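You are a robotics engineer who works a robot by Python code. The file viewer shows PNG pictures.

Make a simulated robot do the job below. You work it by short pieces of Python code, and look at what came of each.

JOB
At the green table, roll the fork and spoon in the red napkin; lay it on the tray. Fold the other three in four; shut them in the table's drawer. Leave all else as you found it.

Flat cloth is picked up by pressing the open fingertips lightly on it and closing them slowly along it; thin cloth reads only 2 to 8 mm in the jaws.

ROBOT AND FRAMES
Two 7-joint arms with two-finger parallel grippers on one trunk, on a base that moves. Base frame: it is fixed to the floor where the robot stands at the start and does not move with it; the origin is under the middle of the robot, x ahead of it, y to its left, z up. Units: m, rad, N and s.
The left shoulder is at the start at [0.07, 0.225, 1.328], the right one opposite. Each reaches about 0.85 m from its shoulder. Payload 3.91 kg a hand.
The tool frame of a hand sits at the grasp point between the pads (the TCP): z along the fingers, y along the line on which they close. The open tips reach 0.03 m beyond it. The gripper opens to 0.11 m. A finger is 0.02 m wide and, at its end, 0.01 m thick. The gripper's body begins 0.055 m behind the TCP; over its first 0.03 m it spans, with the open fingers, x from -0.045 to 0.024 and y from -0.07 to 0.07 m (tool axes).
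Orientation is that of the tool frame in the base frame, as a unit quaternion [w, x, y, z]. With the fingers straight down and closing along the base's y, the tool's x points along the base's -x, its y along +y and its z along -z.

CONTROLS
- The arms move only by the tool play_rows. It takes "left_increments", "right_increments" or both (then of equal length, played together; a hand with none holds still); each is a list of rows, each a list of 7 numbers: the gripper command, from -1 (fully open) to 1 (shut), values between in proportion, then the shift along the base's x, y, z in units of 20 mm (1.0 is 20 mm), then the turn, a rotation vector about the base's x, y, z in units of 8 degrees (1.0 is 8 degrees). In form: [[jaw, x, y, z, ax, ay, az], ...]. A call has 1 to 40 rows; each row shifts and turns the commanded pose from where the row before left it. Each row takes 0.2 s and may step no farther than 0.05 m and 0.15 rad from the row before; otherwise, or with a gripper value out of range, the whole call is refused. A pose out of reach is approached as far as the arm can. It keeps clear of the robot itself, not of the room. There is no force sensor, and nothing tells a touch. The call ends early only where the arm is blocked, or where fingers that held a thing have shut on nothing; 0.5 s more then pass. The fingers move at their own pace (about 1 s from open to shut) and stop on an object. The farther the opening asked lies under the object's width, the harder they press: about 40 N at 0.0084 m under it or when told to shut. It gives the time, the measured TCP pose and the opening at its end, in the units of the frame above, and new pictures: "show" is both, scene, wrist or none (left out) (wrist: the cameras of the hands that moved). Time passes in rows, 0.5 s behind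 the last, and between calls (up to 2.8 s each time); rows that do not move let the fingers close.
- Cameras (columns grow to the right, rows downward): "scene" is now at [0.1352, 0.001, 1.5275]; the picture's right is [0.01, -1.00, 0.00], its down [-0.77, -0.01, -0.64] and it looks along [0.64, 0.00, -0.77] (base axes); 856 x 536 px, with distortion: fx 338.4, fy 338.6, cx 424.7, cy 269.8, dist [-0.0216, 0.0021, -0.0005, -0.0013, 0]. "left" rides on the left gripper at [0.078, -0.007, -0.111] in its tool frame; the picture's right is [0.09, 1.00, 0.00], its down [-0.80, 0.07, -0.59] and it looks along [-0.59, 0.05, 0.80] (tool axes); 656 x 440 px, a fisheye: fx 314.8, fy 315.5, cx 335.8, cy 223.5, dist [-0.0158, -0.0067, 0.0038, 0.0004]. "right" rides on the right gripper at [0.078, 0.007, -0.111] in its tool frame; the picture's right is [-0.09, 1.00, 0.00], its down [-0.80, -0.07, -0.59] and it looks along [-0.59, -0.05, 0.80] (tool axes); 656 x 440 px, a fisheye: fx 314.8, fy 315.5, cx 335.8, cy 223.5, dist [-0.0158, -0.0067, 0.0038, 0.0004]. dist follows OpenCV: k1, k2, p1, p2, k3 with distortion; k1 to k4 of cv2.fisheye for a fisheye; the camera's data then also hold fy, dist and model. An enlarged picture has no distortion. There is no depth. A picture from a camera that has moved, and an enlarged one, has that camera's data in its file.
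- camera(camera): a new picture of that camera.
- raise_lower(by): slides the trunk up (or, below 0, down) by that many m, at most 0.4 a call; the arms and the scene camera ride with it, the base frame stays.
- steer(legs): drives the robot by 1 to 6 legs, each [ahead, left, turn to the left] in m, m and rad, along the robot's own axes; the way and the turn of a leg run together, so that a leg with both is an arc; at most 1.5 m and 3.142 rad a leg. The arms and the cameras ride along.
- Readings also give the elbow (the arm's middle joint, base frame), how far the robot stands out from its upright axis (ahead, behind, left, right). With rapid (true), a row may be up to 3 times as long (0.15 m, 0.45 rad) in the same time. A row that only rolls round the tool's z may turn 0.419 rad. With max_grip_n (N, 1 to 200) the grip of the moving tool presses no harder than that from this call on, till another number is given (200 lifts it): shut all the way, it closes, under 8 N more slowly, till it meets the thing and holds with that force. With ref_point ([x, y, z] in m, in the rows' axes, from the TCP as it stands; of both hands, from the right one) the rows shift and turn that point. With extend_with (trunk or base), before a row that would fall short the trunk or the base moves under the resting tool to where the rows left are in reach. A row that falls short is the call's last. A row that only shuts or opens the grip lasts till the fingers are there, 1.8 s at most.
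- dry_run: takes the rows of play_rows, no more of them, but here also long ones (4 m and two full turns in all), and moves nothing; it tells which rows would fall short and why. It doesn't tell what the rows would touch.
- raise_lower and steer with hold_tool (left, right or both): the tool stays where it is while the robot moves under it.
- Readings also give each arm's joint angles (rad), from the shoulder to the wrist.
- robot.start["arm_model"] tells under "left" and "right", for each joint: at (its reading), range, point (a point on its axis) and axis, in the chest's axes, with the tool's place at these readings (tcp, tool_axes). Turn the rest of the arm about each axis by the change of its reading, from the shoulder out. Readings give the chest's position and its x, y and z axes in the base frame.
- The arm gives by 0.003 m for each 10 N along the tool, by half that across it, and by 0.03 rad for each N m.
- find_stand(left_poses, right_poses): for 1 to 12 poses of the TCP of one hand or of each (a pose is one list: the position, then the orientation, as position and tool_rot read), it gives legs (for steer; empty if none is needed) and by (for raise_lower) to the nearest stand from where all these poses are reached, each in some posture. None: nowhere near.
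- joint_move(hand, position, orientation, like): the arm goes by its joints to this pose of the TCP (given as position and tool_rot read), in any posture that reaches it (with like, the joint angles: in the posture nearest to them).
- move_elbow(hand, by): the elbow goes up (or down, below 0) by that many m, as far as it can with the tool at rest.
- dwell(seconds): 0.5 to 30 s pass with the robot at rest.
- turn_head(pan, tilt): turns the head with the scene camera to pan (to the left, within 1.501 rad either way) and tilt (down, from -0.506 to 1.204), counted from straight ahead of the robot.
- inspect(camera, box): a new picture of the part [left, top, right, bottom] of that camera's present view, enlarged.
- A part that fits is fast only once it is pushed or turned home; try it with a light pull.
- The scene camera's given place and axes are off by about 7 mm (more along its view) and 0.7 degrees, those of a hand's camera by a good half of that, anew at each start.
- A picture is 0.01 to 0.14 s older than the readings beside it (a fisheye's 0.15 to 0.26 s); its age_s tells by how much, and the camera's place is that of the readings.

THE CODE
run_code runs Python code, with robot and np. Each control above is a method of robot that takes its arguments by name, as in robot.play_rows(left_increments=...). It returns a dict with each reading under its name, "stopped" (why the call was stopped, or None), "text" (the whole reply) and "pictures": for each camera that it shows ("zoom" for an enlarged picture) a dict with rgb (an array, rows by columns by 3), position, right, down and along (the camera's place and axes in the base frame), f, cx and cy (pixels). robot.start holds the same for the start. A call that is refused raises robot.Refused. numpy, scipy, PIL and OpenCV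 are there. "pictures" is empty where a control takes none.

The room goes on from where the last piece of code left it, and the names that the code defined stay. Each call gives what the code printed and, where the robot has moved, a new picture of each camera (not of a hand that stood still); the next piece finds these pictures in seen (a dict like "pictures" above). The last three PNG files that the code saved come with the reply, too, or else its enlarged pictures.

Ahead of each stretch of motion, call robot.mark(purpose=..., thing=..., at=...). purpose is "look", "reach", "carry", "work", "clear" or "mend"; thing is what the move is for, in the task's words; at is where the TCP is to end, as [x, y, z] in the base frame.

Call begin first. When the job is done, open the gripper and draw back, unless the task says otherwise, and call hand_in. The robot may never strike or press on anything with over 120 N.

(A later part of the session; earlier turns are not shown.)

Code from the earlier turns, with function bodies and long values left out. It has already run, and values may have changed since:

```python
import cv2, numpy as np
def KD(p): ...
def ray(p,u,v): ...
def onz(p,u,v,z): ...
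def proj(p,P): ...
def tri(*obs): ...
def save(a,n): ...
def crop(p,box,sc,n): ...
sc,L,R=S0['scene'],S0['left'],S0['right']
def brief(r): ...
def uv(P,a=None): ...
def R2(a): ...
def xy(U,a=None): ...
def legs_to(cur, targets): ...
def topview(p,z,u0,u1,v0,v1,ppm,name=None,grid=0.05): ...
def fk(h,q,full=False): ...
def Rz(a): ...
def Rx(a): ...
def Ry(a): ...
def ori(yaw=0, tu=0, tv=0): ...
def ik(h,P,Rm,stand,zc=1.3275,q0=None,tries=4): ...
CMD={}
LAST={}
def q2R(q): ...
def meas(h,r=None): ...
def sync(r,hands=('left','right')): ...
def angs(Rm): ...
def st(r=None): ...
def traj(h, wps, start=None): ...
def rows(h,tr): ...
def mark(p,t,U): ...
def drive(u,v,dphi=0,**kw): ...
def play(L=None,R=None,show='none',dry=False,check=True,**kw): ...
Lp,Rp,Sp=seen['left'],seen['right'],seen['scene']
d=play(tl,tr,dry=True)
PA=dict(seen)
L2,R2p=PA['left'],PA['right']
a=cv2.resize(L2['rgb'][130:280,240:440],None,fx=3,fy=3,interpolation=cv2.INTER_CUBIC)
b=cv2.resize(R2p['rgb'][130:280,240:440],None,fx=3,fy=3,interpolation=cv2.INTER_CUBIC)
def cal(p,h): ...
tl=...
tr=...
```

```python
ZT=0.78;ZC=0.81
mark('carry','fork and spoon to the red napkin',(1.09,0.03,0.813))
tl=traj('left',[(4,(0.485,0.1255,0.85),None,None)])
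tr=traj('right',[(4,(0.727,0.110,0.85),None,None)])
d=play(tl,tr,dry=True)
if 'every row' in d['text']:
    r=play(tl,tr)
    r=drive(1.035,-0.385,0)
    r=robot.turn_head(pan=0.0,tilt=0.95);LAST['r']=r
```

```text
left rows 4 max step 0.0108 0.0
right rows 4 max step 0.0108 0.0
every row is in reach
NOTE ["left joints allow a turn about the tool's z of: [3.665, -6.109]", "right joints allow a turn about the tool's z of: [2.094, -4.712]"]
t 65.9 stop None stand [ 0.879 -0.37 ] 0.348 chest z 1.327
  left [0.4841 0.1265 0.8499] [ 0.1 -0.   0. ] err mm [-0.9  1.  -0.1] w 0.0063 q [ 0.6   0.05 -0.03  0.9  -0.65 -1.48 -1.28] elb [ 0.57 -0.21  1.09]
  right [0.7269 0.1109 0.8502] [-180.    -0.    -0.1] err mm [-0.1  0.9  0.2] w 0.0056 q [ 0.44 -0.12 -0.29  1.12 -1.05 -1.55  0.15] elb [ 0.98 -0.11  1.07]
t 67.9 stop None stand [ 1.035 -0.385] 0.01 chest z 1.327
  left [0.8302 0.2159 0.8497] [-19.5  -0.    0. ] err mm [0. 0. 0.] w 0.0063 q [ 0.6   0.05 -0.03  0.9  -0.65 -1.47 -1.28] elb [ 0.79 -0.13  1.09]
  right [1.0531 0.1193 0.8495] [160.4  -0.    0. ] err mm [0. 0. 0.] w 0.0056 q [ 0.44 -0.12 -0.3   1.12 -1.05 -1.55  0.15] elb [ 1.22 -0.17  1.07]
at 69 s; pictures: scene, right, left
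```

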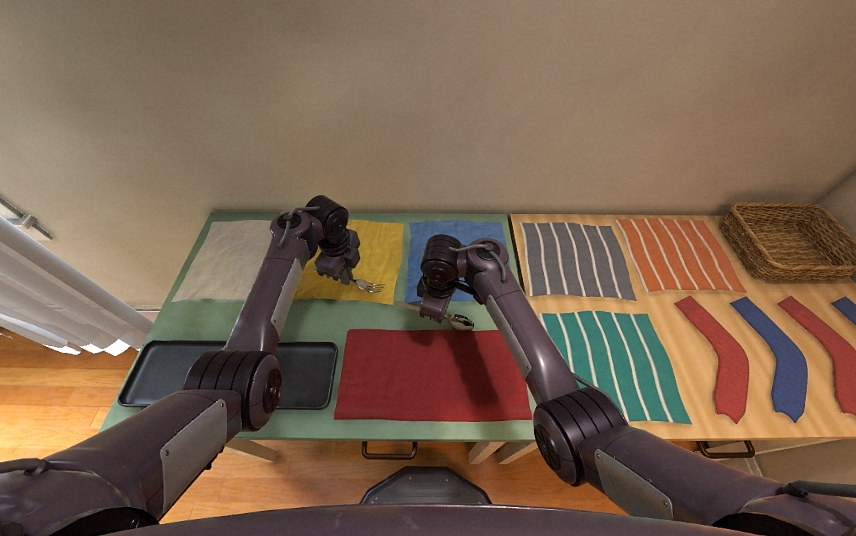

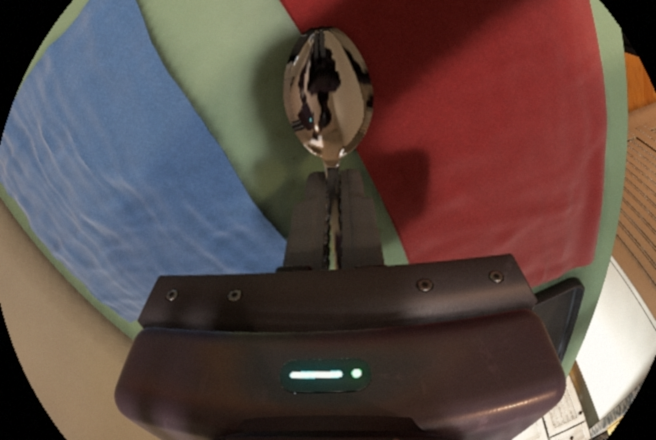

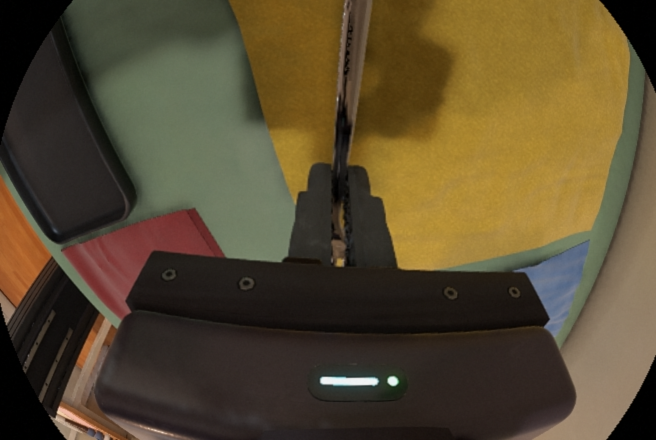

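```python
PB=dict(seen)
ZS=robot.inspect(camera='scene',box=[290,270,570,445])['pictures']['zoom']
a=topview(ZS,0.783,0.80,1.32,-0.16,0.2,1500,None,0.02)
b=topview(cal(PB['right'],'right'),0.783,0.80,1.32,-0.16,0.2,1500,None,0.02)
save(np.vstack([a,b]),'red.png')
print('far-first roll towards the robot')
tr=traj('right',[(6,(1.09,0.03,0.83),ori(180),None),(2,(1.09,0.03,0.813),None,None),(3,(1.1,0.04,0.85),None,None),(4,(1.15,0.1,0.812),ori(180,-8),None),(8,(1.15,0.02,0.83),ori(180,35),None),(8,(1.15,0.03,0.82),ori(180,-25),None),(10,(1.15,-0.05,0.83),ori(180,55),None)])
play(None,tr,dry=True)
tl=traj('left',[(8,(1.013,0.048,0.83),ori(0),None),(2,(1.013,0.048,0.813),None,None),(3,(1.0,0.05,0.85),None,None),(4,(0.95,0.1,0.812),ori(0,-8),None),(7,(0.95,0.02,0.83),ori(0,35),None),(7,(0.95,0.03,0.82),ori(0,-25),None),(9,(0.95,-0.05,0.83),ori(0,55),None)])
tr=traj('right',[(4,(1.2,0.1,0.85),ori(180),None)])
play(tl,tr,dry=True)
```

```text
far-first roll towards the robot
right rows 41 max step 0.0294 0.14
every row is in reach
left rows 40 max step 0.0534 0.155
right rows 40 max step 0.037 0.086
every row is in reach
at 69 s; pictures: scene, red.png
```

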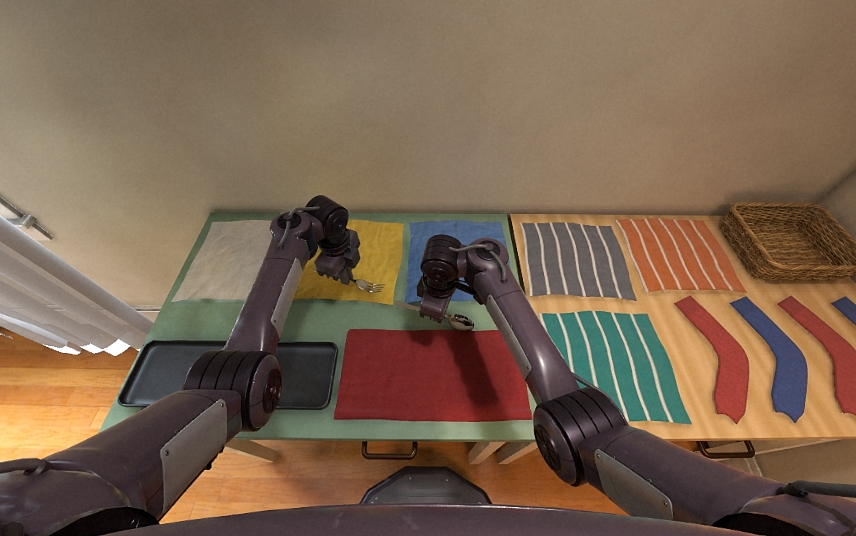

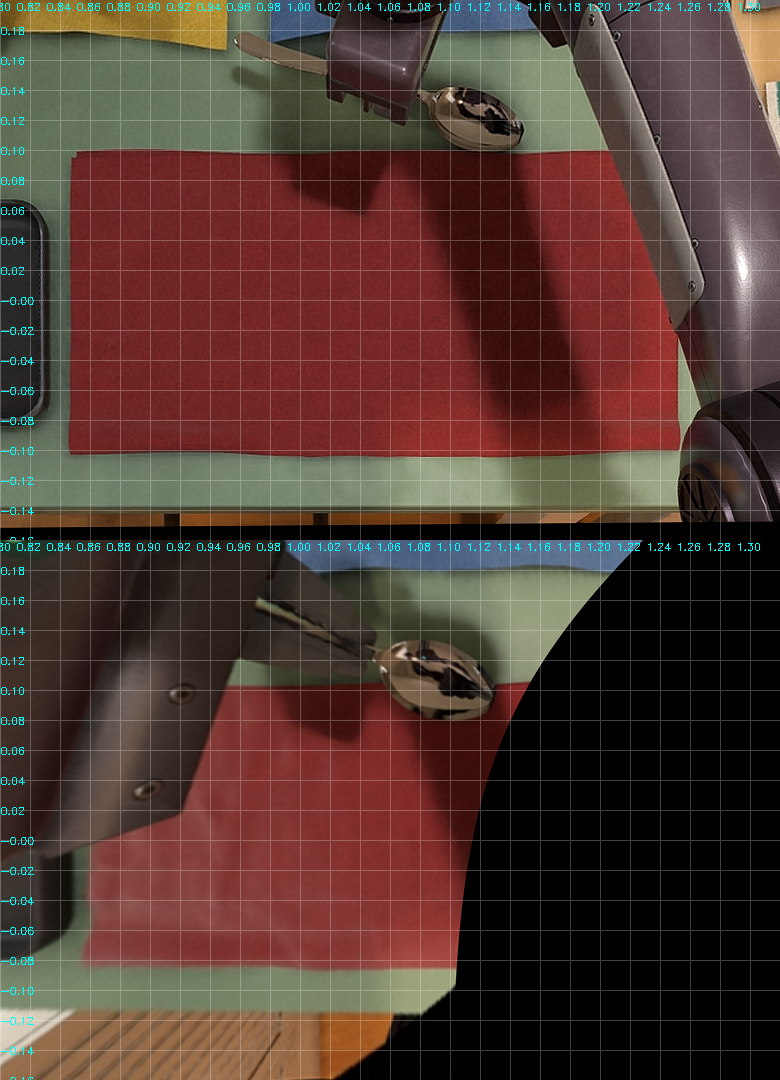

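```python
def go(L=None,R=None,**kw):
    d=play(L,R,dry=True)
    if 'every row' in d['text']: return play(L,R,**kw)
    raise RuntimeError('dry run failed')
tr=traj('right',[(6,(1.09,0.012,0.828),ori(180),None),(3,(1.09,0.012,0.8145),None,None),(1,None,None,None),(1,None,None,0.018)])
tl=traj('left',[(9,(0.86,0.10,0.85),ori(0),None)])
r=go(tl,tr)
mark('carry','fork',(1.013,0.03,0.8145))
tr=traj('right',[(3,(1.093,0.014,0.848),None,None),(5,(1.17,0.085,0.85),None,0.04)])
tl=traj('left',[(3,(0.88,0.08,0.85),None,None),(7,(1.013,0.030,0.84),None,None)])
r=go(tl,tr)
```

```text
left rows 11 max step 0.0133 0.038
right rows 11 max step 0.0304 0.057
every row is in reach
NOTE ["left joints allow a turn about the tool's z of: [2.618, -1.047]", "right joints allow a turn about the tool's z of: [5.061, -3.142]"]
t 72.3 stop None stand [ 1.035 -0.385] 0.01 chest z 1.3272
  left [0.8597 0.0995 0.8502] [ 0.1 -0.2 -0.1] err mm [-0.3 -0.5  0.2] w 0.0063 q [ 0.15 -0.05  0.02  1.49 -0.62 -1.66 -0.97] elb [ 0.82 -0.25  1.03]
  right [1.0897 0.0119 0.8148] [179.9  -0.2  -0.1] err mm [-0.3 -0.1  0.3] w 0.0176 q [ 0.05 -0.   -0.31  1.52 -1.04 -1.56 -0.21] elb [ 1.25 -0.28  1.03]
left rows 10 max step 0.0277 0.0
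right rows 10 max step 0.0319 0.0
every row is in reach
NOTE ["left joints allow a turn about the tool's z of: [3.142, -5.236]", "right joints allow a turn about the tool's z of: [0.349, -2.793]"]
t 74.9 stop None stand [ 1.035 -0.385] 0.01 chest z 1.3272
  left [1.0132 0.0294 0.8402] [ 0.1 -0.2  0. ] err mm [ 0.2 -0.6  0.2] w 0.0063 q [ 0.06 -0.06 -0.43  1.55 -0.5  -1.64 -0.65] elb [ 0.84 -0.28  1.03]
  right [1.1703 0.0849 0.85  ] [-180.    -0.1    0.1] err mm [ 0.3 -0.1  0. ] w 0.0396 q [ 0.18 -0.1   0.05  1.45 -1.11 -1.69 -0.49] elb [ 1.23 -0.24  1.04]
at 75 s; pictures: scene, right, left
```

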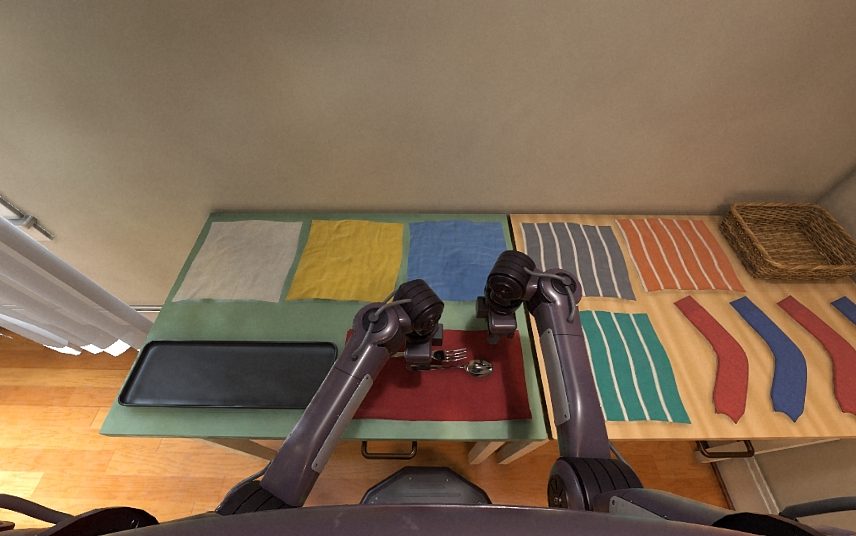

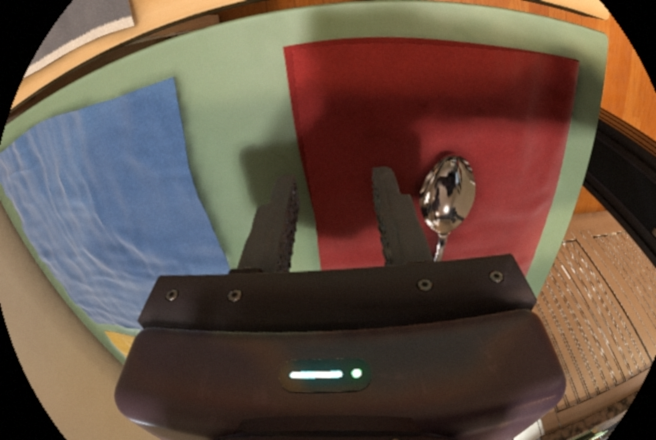

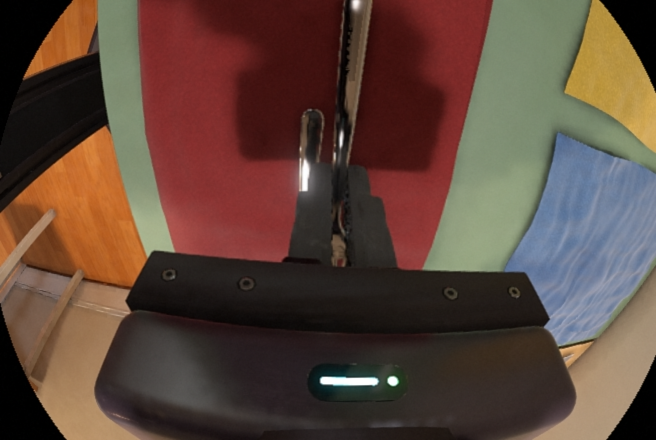

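```python
st()
PC=dict(seen)
tl=traj('left',[(4,(1.013,0.031,0.8175),None,None),(1,None,None,None),(1,None,None,0.014)])
r=go(tl,None)
mark('reach','far edge of the red napkin',(0.94,0.09,0.812))
tl=traj('left',[(3,(1.011,0.032,0.848),None,None),(5,(0.94,0.085,0.85),None,0.04)])
r=go(tl,None)
```

```text
t 74.9 stop None stand [ 1.035 -0.385] 0.01 chest z 1.3272
  left [1.0132 0.0294 0.8402] [ 0.1 -0.2  0. ] err mm [ 0.2 -0.6  0.2] w 0.0063 q [ 0.06 -0.06 -0.43  1.55 -0.5  -1.64 -0.65] elb [ 0.84 -0.28  1.03]
  right [1.1703 0.0849 0.85  ] [-180.    -0.1    0.1] err mm [ 0.3 -0.1  0. ] w 0.0396 q [ 0.18 -0.1   0.05  1.45 -1.11 -1.69 -0.49] elb [ 1.23 -0.24  1.04]
left rows 6 max step 0.0092 0.0
every row is in reach
NOTE ["left joints allow a turn about the tool's z of: [4.538, -3.142]"]
t 76.4 stop None stand [ 1.035 -0.385] 0.01 chest z 1.3272
  left [1.0132 0.0301 0.8175] [ 0.  -0.2  0. ] err mm [ 0.2 -0.9  0. ] w 0.0143 q [ 0.08 -0.04 -0.45  1.48 -0.49 -1.57 -0.63] elb [ 0.83 -0.27  1.03]
  right [1.1704 0.0848 0.8503] [-180.    -0.1    0.1] err mm [ 0.4 -0.2  0.3] w 0.0396 q [ 0.18 -0.1   0.05  1.45 -1.11 -1.69 -0.49] elb [ 1.23 -0.24  1.04]
left rows 8 max step 0.0271 0.0
every row is in reach
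NOTE ["left joints allow a turn about the tool's z of: [2.967, -5.411]"]
t 78.6 stop None stand [ 1.035 -0.385] 0.01 chest z 1.3272
  left [0.9396 0.0845 0.8499] [ 0.  -0.1 -0.2] err mm [-0.4 -0.5 -0.1] w 0.0403 q [ 0.14 -0.08 -0.18  1.49 -0.57 -1.66 -0.82] elb [ 0.84 -0.25  1.03]
  right [1.1701 0.085  0.8503] [-180.    -0.1    0.1] err mm [0.1 0.  0.3] w 0.0396 q [ 0.18 -0.1   0.05  1.45 -1.11 -1.69 -0.49] elb [ 1.23 -0.24  1.04]
at 79 s; pictures: scene, left
```

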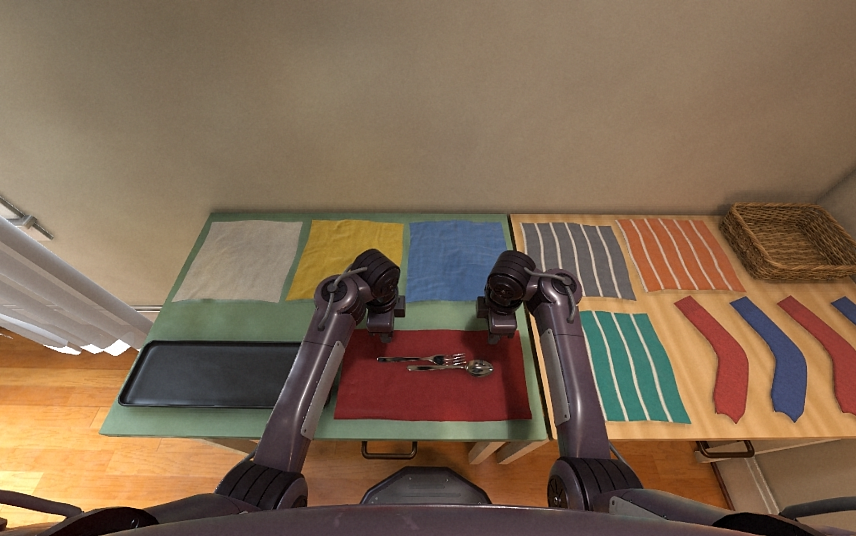

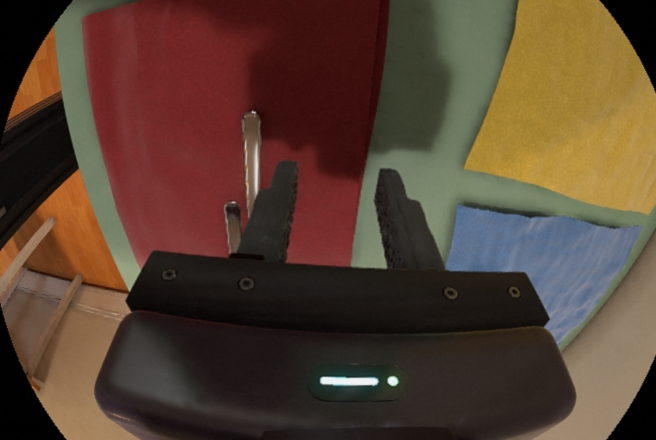

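```python
def cams():
    return {c:cal(robot.camera(camera=c)['pictures'][c],c) for c in ('left','right')}
W=cams()
ZS=robot.inspect(camera='scene',box=[320,290,550,434])['pictures']['zoom']
a=topview(ZS,0.783,0.82,1.28,-0.13,0.14,1700,None,0.02)
b=topview(W['left'],0.783,0.82,1.05,-0.13,0.14,1700,None,0.02)
c=topview(W['right'],0.783,1.05,1.28,-0.13,0.14,1700,None,0.02)
bc=np.hstack([b,c]);w=min(a.shape[1],bc.shape[1])
save(np.vstack([a[:,:w],bc[:,:w]]),'red.png')
zz=robot.inspect(camera='right',box=[250,20,400,120])['pictures']['zoom'];save(zz['rgb'],'edge.png')
```

```text
at 79 s; pictures: red.png, edge.png
```

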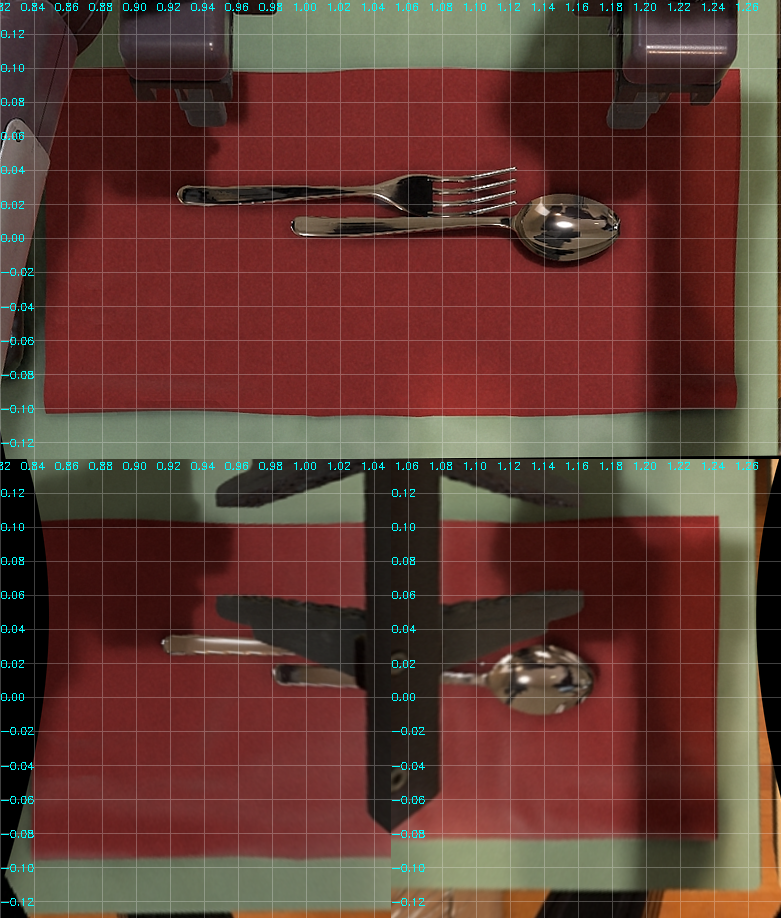

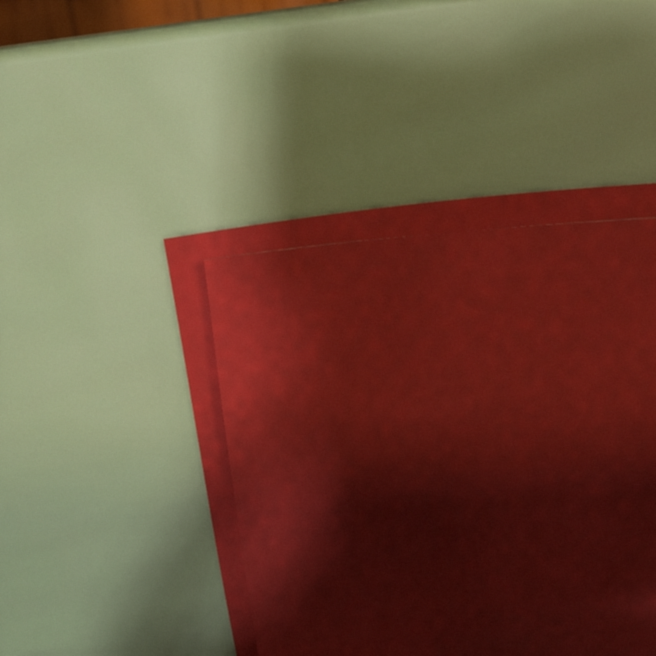

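```python
def both(wps,uL,uR,**kw):
    # wps: (rows, v, z, tilt, width); same motion for both hands at their own u
    out=[]
    for h,u,yaw in (('left',uL,0),('right',uR,180)):
        out.append(traj(h,[(n,None if v is None else (u,v,z),None if t is None else ori(yaw,t),w) for n,v,z,t,w in wps]))
    return out
UL,UR=0.945,1.155
mark('reach','far edge of the red napkin',(UL,0.078,0.81))
r=go(*both([(4,0.078,0.816,0,0.036),(3,0.078,0.8095,0,None)],UL,UR))
```

```text
left rows 7 max step 0.0119 0.0
right rows 7 max step 0.0131 0.0
every row is in reach
NOTE ["left joints allow a turn about the tool's z of: [4.363, -2.967]", "right joints allow a turn about the tool's z of: [4.363, -4.189]"]
t 80.9 stop None stand [ 1.035 -0.385] 0.01 chest z 1.3273
  left [0.9453 0.0775 0.8116] [ 0.1  0.2 -0.1] err mm [ 0.3 -0.5  2.1] w 0.0352 q [ 0.14 -0.02 -0.27  1.4  -0.54 -1.53 -0.77] elb [ 0.82 -0.25  1.03]
  right [1.1556 0.0783 0.8115] [-180.     0.2   -0. ] err mm [0.6 0.3 2. ] w 0.0354 q [ 0.19  0.03 -0.15  1.36 -1.01 -1.5  -0.41] elb [ 1.26 -0.24  1.04]
at 81 s; pictures: scene, right, left
```

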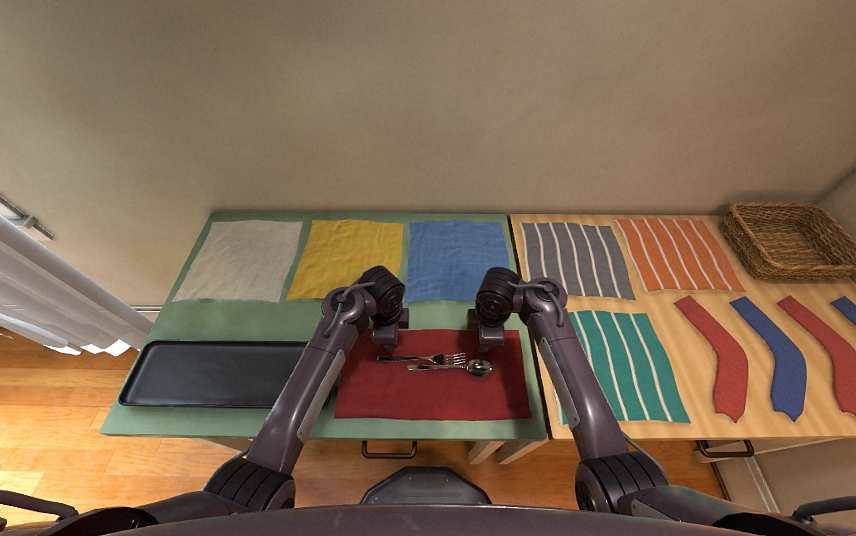

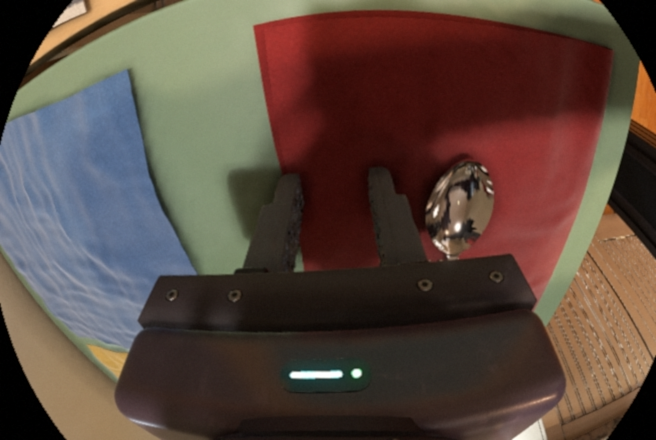

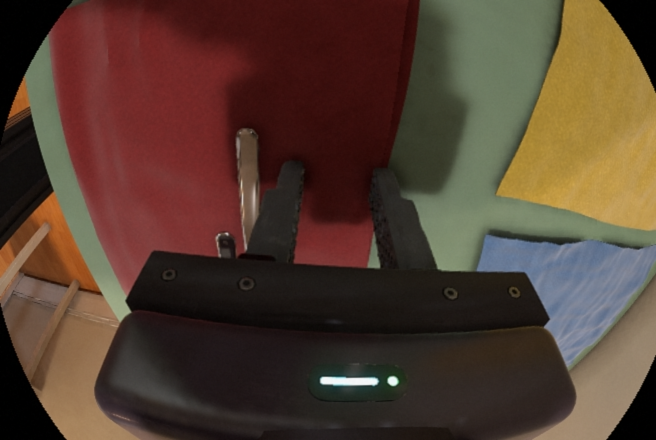

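```python
mark('work','pinch the red napkin edge',(UL,0.07,0.81))
r=go(*both([(8,0.070,0.8095,None,0.0),(2,None,None,None,None)],UL,UR),max_grip_n=20)
def zw(h,box=(236,90,436,290)): return robot.inspect(camera=h,box=list(box))['pictures']['zoom']['rgb']
def zz2(box=(236,90,436,290),name='zz.png',g=1.4):
    save(np.clip(np.hstack([zw('left',box),zw('right',box)]).astype(float)*g,0,255),name)
zz2()
```

```text
left rows 10 max step 0.0017 0.0
right rows 10 max step 0.0017 0.0
every row is in reach
NOTE ["left joints allow a turn about the tool's z of: [4.363, -3.142]", "right joints allow a turn about the tool's z of: [4.538, -4.363]"]
t 84.7 stop None stand [ 1.035 -0.385] 0.01 chest z 1.3273
  left [0.9457 0.0697 0.8115] [-0.1  0.2 -0.1] err mm [ 0.7 -0.3  2. ] w 0.0066 q [ 0.12 -0.02 -0.27  1.43 -0.54 -1.53 -0.77] elb [ 0.82 -0.26  1.03]
  right [1.1553 0.0704 0.8115] [-179.9    0.3   -0.1] err mm [0.3 0.4 2. ] w 0.0024 q [ 0.16  0.03 -0.15  1.39 -1.02 -1.51 -0.4 ] elb [ 1.27 -0.24  1.03]
at 85 s; pictures: scene, right, left, zz.png
```

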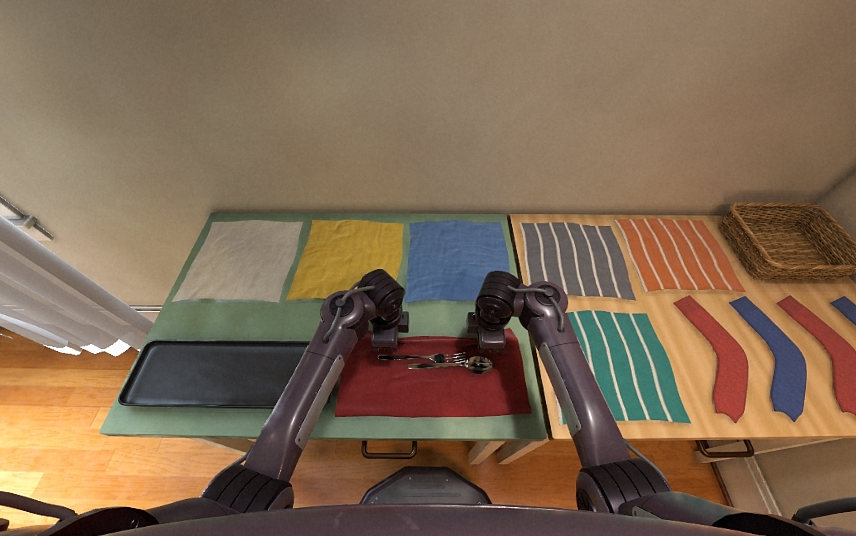

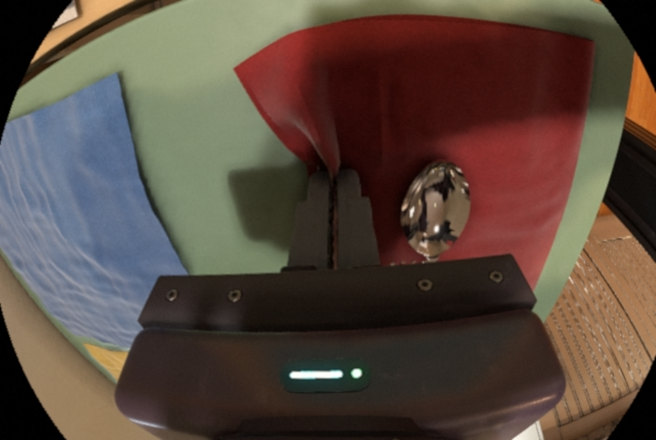

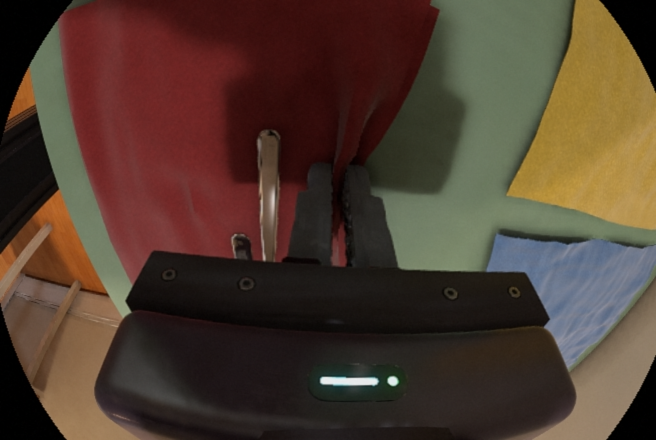

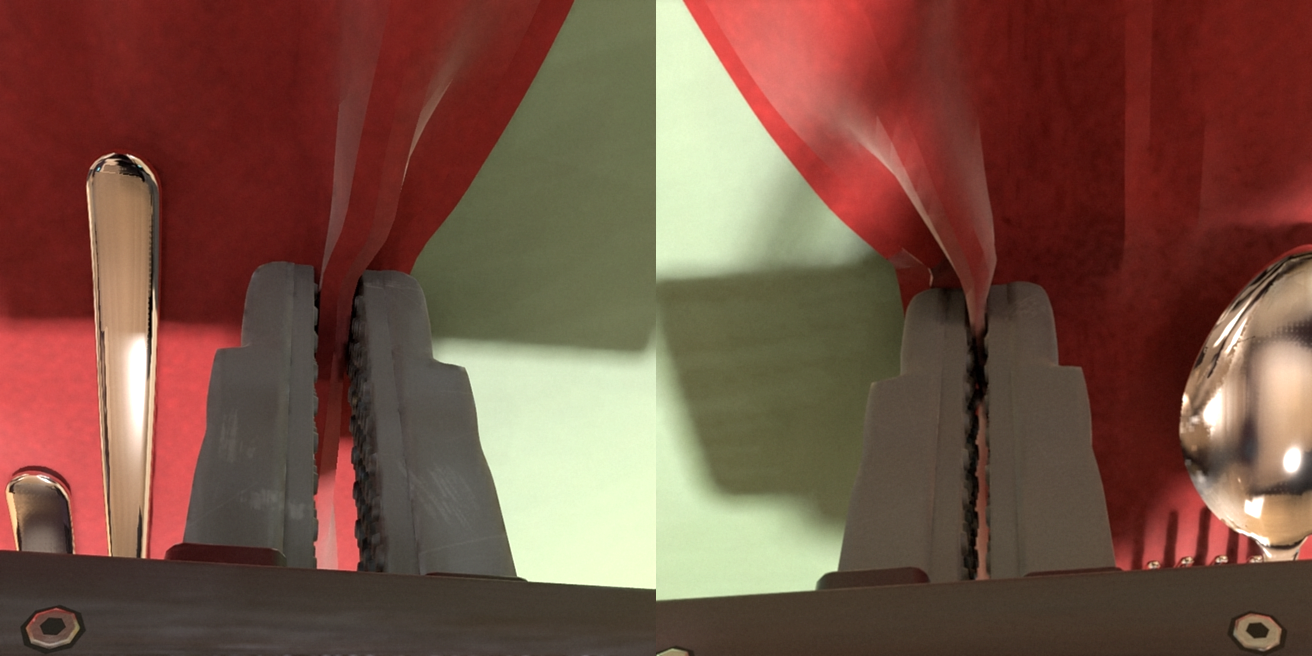

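```python
def tip2tcp(P,Rm): return np.array(P,float)-0.03*Rm[:,2]
def tipof(h): P,Rm=meas(h); return P+0.03*Rm[:,2]
def botht(wps,uL,uR):
    # wps: (rows, tip v, tip height over the table, tilt, width)
    out=[]
    for h,u,yaw in (('left',uL,0),('right',uR,180)):
        w2=[]
        for n,v,z,t,w in wps:
            if v is None: w2.append((n,None,None,w))
            else:
                Rm=ori(yaw,t);w2.append((n,tip2tcp((u,v,ZT+z),Rm),Rm,w))
        out.append(traj(h,w2))
    return out
mark('work','roll the red napkin over the cutlery',(UL,0.02,0.83))
r=go(*botht([(3,0.064,0.016,5,None),(4,0.042,0.031,22,None)],UL,UR))
def zs(box,name=None):
    p=robot.inspect(camera='scene',box=list(box))['pictures']['zoom']
    if name: save(p['rgb'],name)
    return p
zs((320,300,550,444),'s.png');zz2((170,20,490,290))
```

```text
left rows 7 max step 0.0101 0.074
right rows 7 max step 0.0101 0.074
every row is in reach
NOTE ["left joints allow a turn about the tool's z of: [4.538, -2.618]", "right joints allow a turn about the tool's z of: [3.142, -4.363]"]
t 86.6 stop None stand [ 1.035 -0.385] 0.01 chest z 1.3272
  left [0.9446 0.03   0.8394] [-0.  22.1  0. ] err mm [-0.4 -0.7  0.6] w 0.0065 q [ 0.04  0.46 -0.75  1.83 -0.24 -1.26 -0.49] elb [ 0.69 -0.29  1.05]
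  right [1.1553 0.0295 0.8392] [179.9  22.1   0. ] err mm [ 0.3 -1.3  0.4] w 0.0024 q [ 0.06  0.58 -0.72  1.86 -0.51 -1.19 -0.21] elb [ 1.41 -0.28  1.07]
at 87 s; pictures: scene, right, left, s.png, zz.png
```

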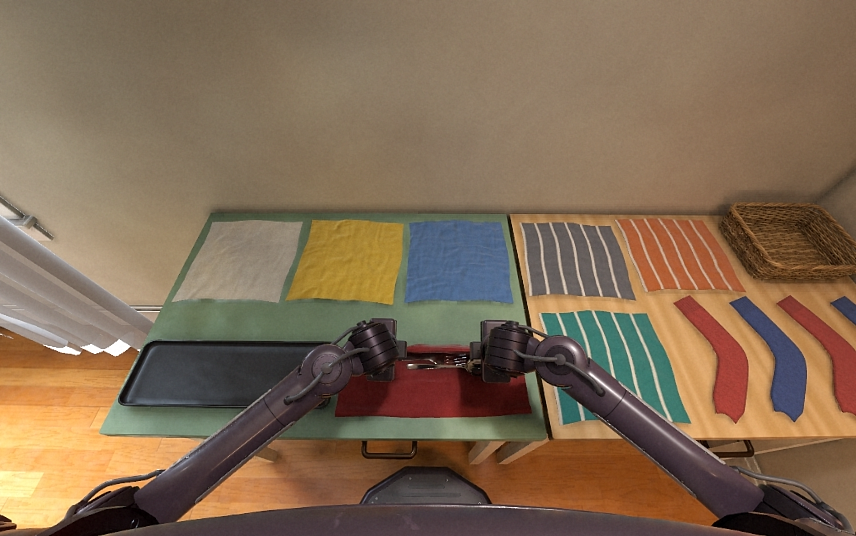

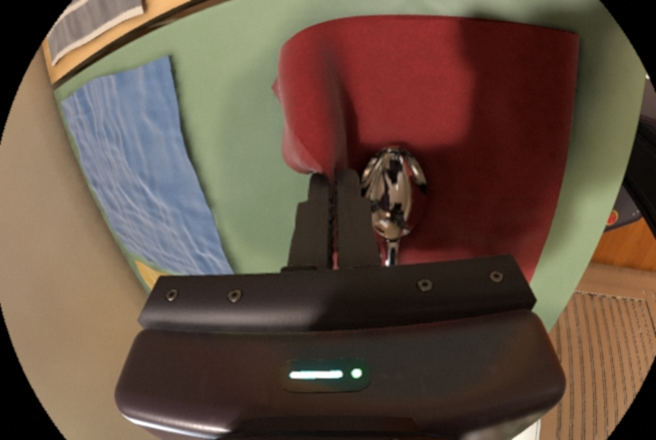

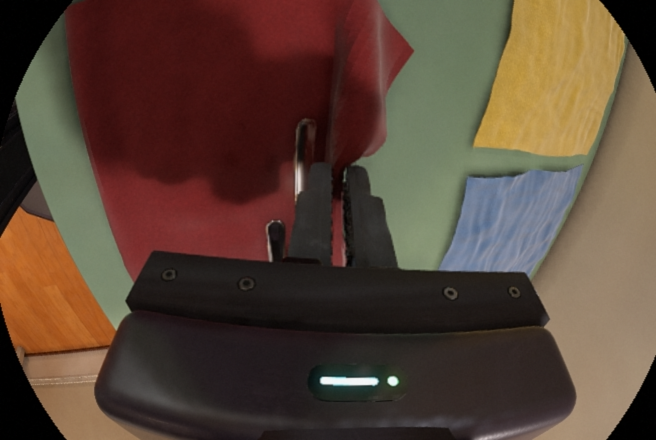

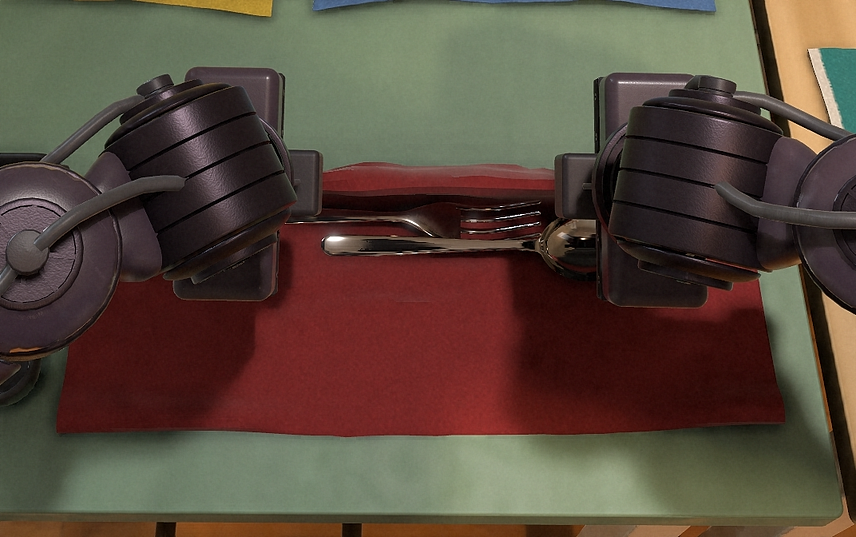

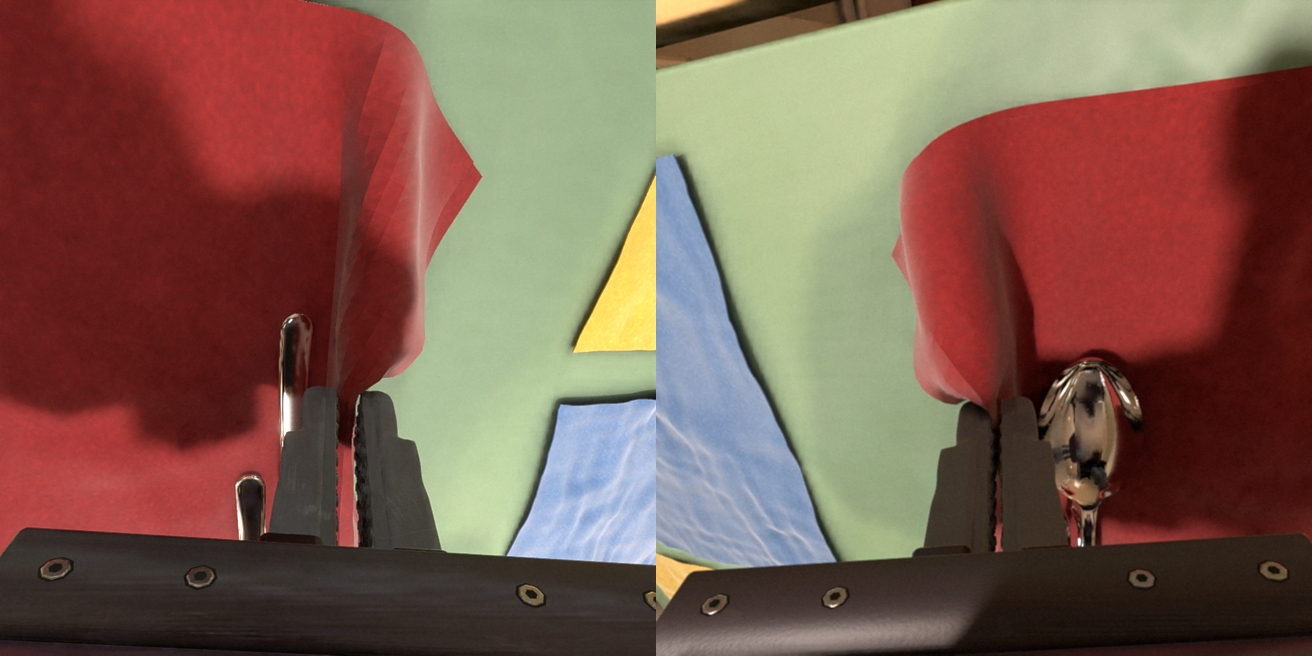

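```python
r=go(*botht([(3,0.026,0.034,38,None),(3,0.012,0.027,52,None)],UL,UR))
zs((320,300,550,444),'s.png');zz2((170,20,490,290))
```

```text
left rows 6 max step 0.0082 0.093
right rows 6 max step 0.0082 0.093
every row is in reach
NOTE ["left joints allow a turn about the tool's z of: [2.793, -4.712]", "right joints allow a turn about the tool's z of: [4.712, -2.618]"]
t 88.4 stop None stand [ 1.035 -0.385] 0.01 chest z 1.3273
  left [ 0.9457 -0.0125  0.8259] [-0.4 51.9 -0. ] err mm [ 0.7 -0.8  0.4] w 0.0064 q [ 0.52  0.56 -1.96  1.72  1.22 -0.96 -0.78] elb [ 0.67 -0.19  1.09]
  right [ 1.1554 -0.0122  0.826 ] [-179.8   52.    -0.3] err mm [ 0.4 -0.6  0.5] w 0.0024 q [ 0.46  0.67 -1.88  1.77  1.18 -0.89 -0.77] elb [ 1.43 -0.21  1.1 ]
at 88 s; pictures: scene, right, left, s.png, zz.png
```

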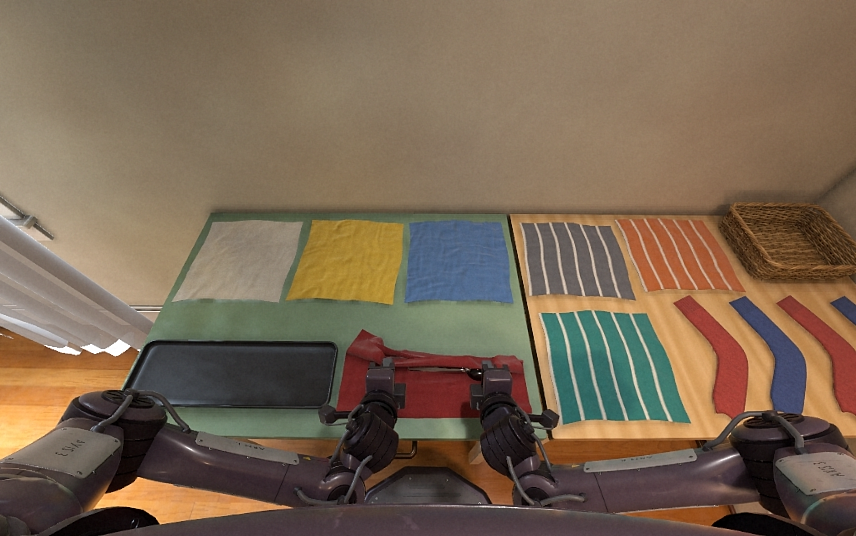

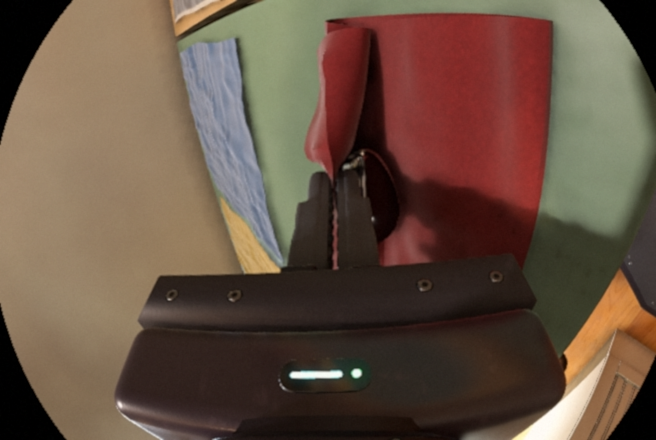

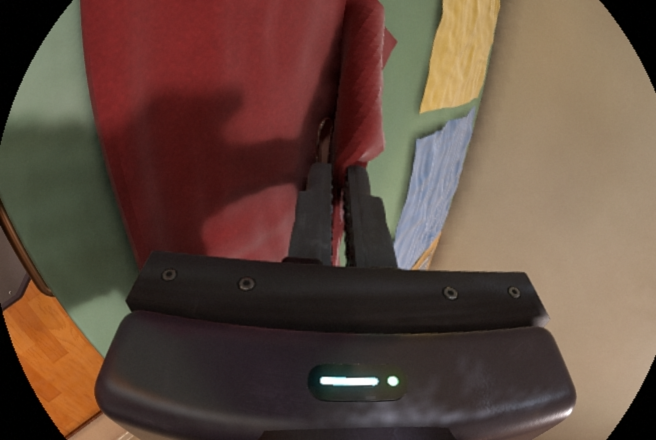

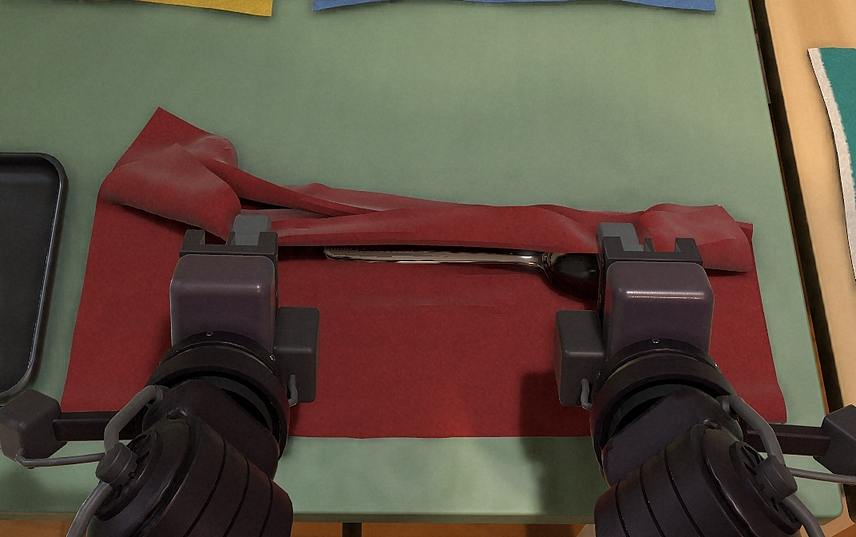

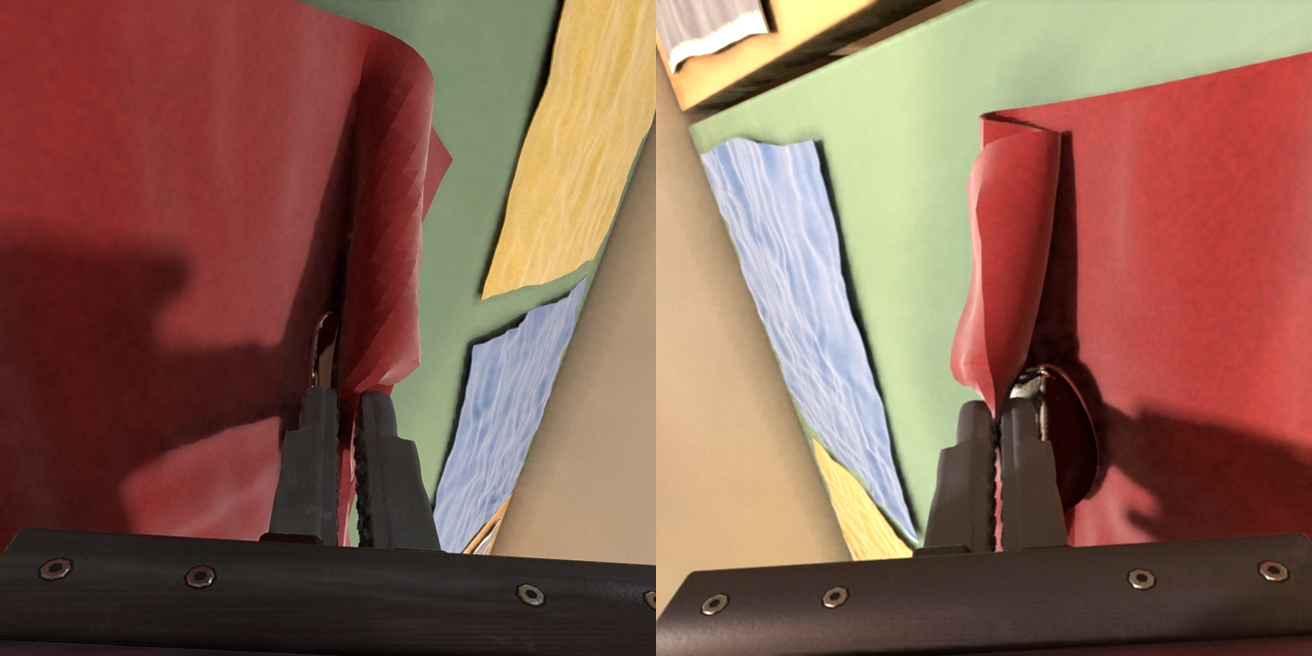

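```python
a=zs((335,320,435,383));b=zs((435,330,535,393))
save(np.clip(np.vstack([a['rgb'],b['rgb']]).astype(float)*1.5,0,255),'s.png')
p=zs((320,300,550,444));topview(p,0.785,0.82,1.28,-0.13,0.14,2000,'t.png',0.02)
```

```text
at 88 s; pictures: s.png, t.png
```

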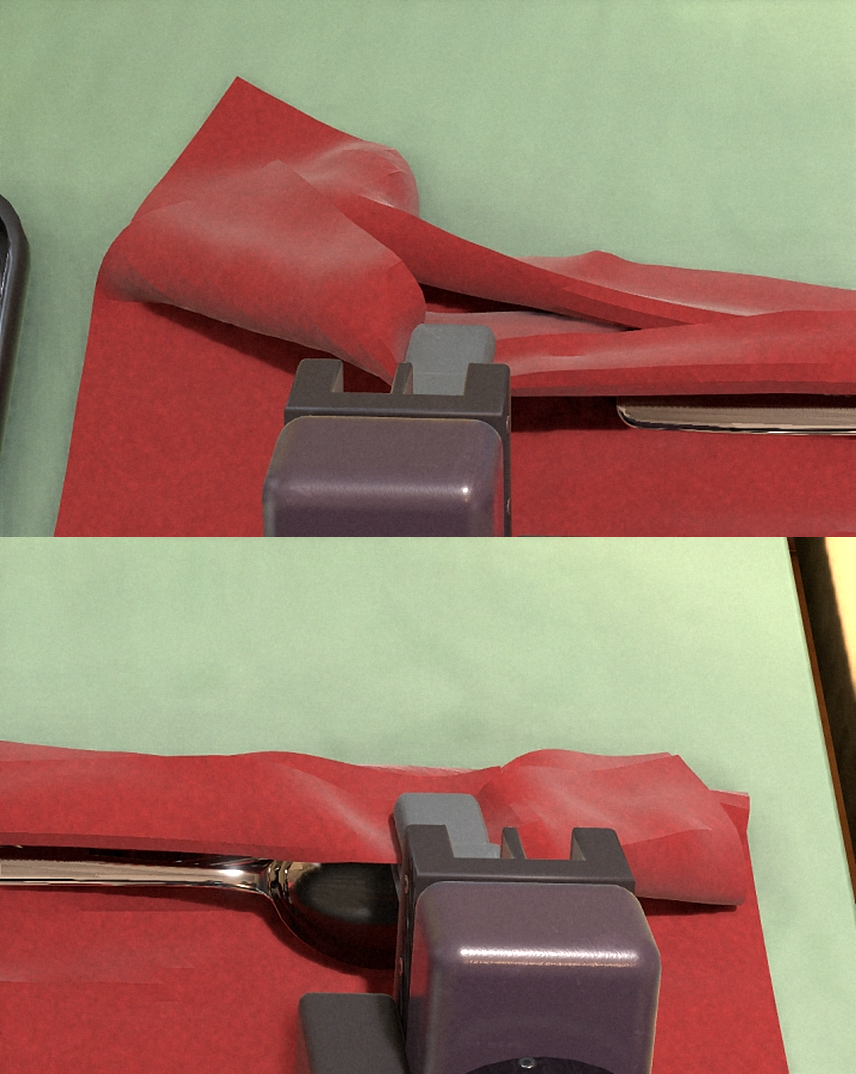

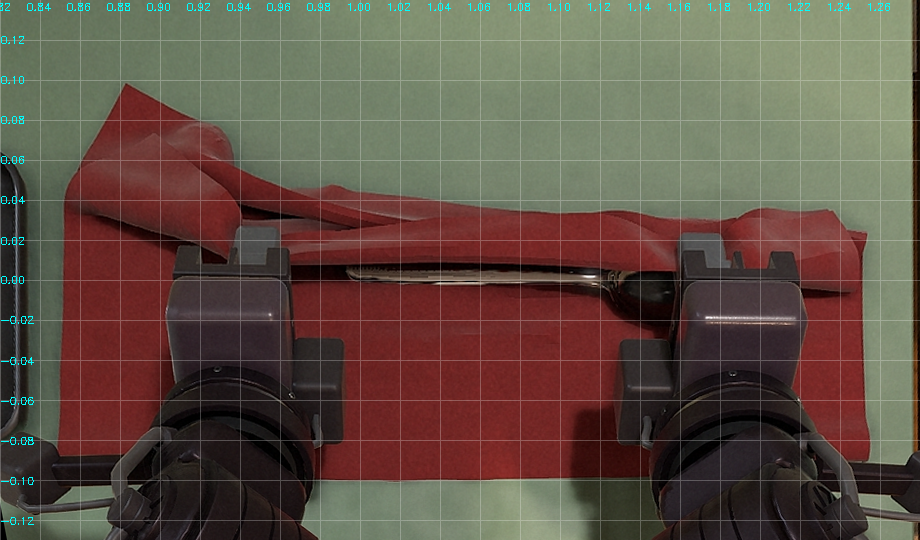

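```python
def tt(h,wps):
    # wps: (rows, (u,v,tip height) or None, (yaw,tu,tv) or None, width)
    w2=[];Rm=CMD[h][1]
    for n,P,a,w in wps:
        if a is not None: Rm=ori(*a)
        w2.append((n,None if P is None else tip2tcp((P[0],P[1],ZT+P[2]),Rm),Rm,w))
    return traj(h,w2)
mark('mend','lower layer of the red napkin',(0.93,0.06,0.85))
r=go(tt('left',[(3,(UL,0.008,0.027),(0,52),0.028),(2,None,None,None),(4,(UL,-0.018,0.042),(0,48),None),(7,(0.935,0.04,0.06),(0,0),0.05)]),None)
p=zs((320,300,550,444),'s.png');save(np.clip(zw('left',(170,0,490,290))*1.4,0,255),'zz.png')
```

```text
left rows 16 max step 0.0216 0.12
every row is in reach
NOTE ["left joints allow a turn about the tool's z of: [0.873, -0.524]"]
t 93.1 stop None stand [ 1.035 -0.385] 0.01 chest z 1.3264
  left [0.9351 0.04   0.8695] [0.  0.  0.3] err mm [ 0.1  0.  -0.5] w 0.0504 q [-0.01 -0.08 -0.19  1.71 -0.54 -1.74 -0.86] elb [ 0.84 -0.3   1.03]
  right [ 1.1557 -0.0118  0.8259] [-179.9   51.9   -0.2] err mm [ 0.7 -0.2  0.4] w 0.0024 q [ 0.46  0.67 -1.88  1.78  1.18 -0.89 -0.78] elb [ 1.43 -0.21  1.1 ]
at 93 s; pictures: scene, left, s.png, zz.png
```

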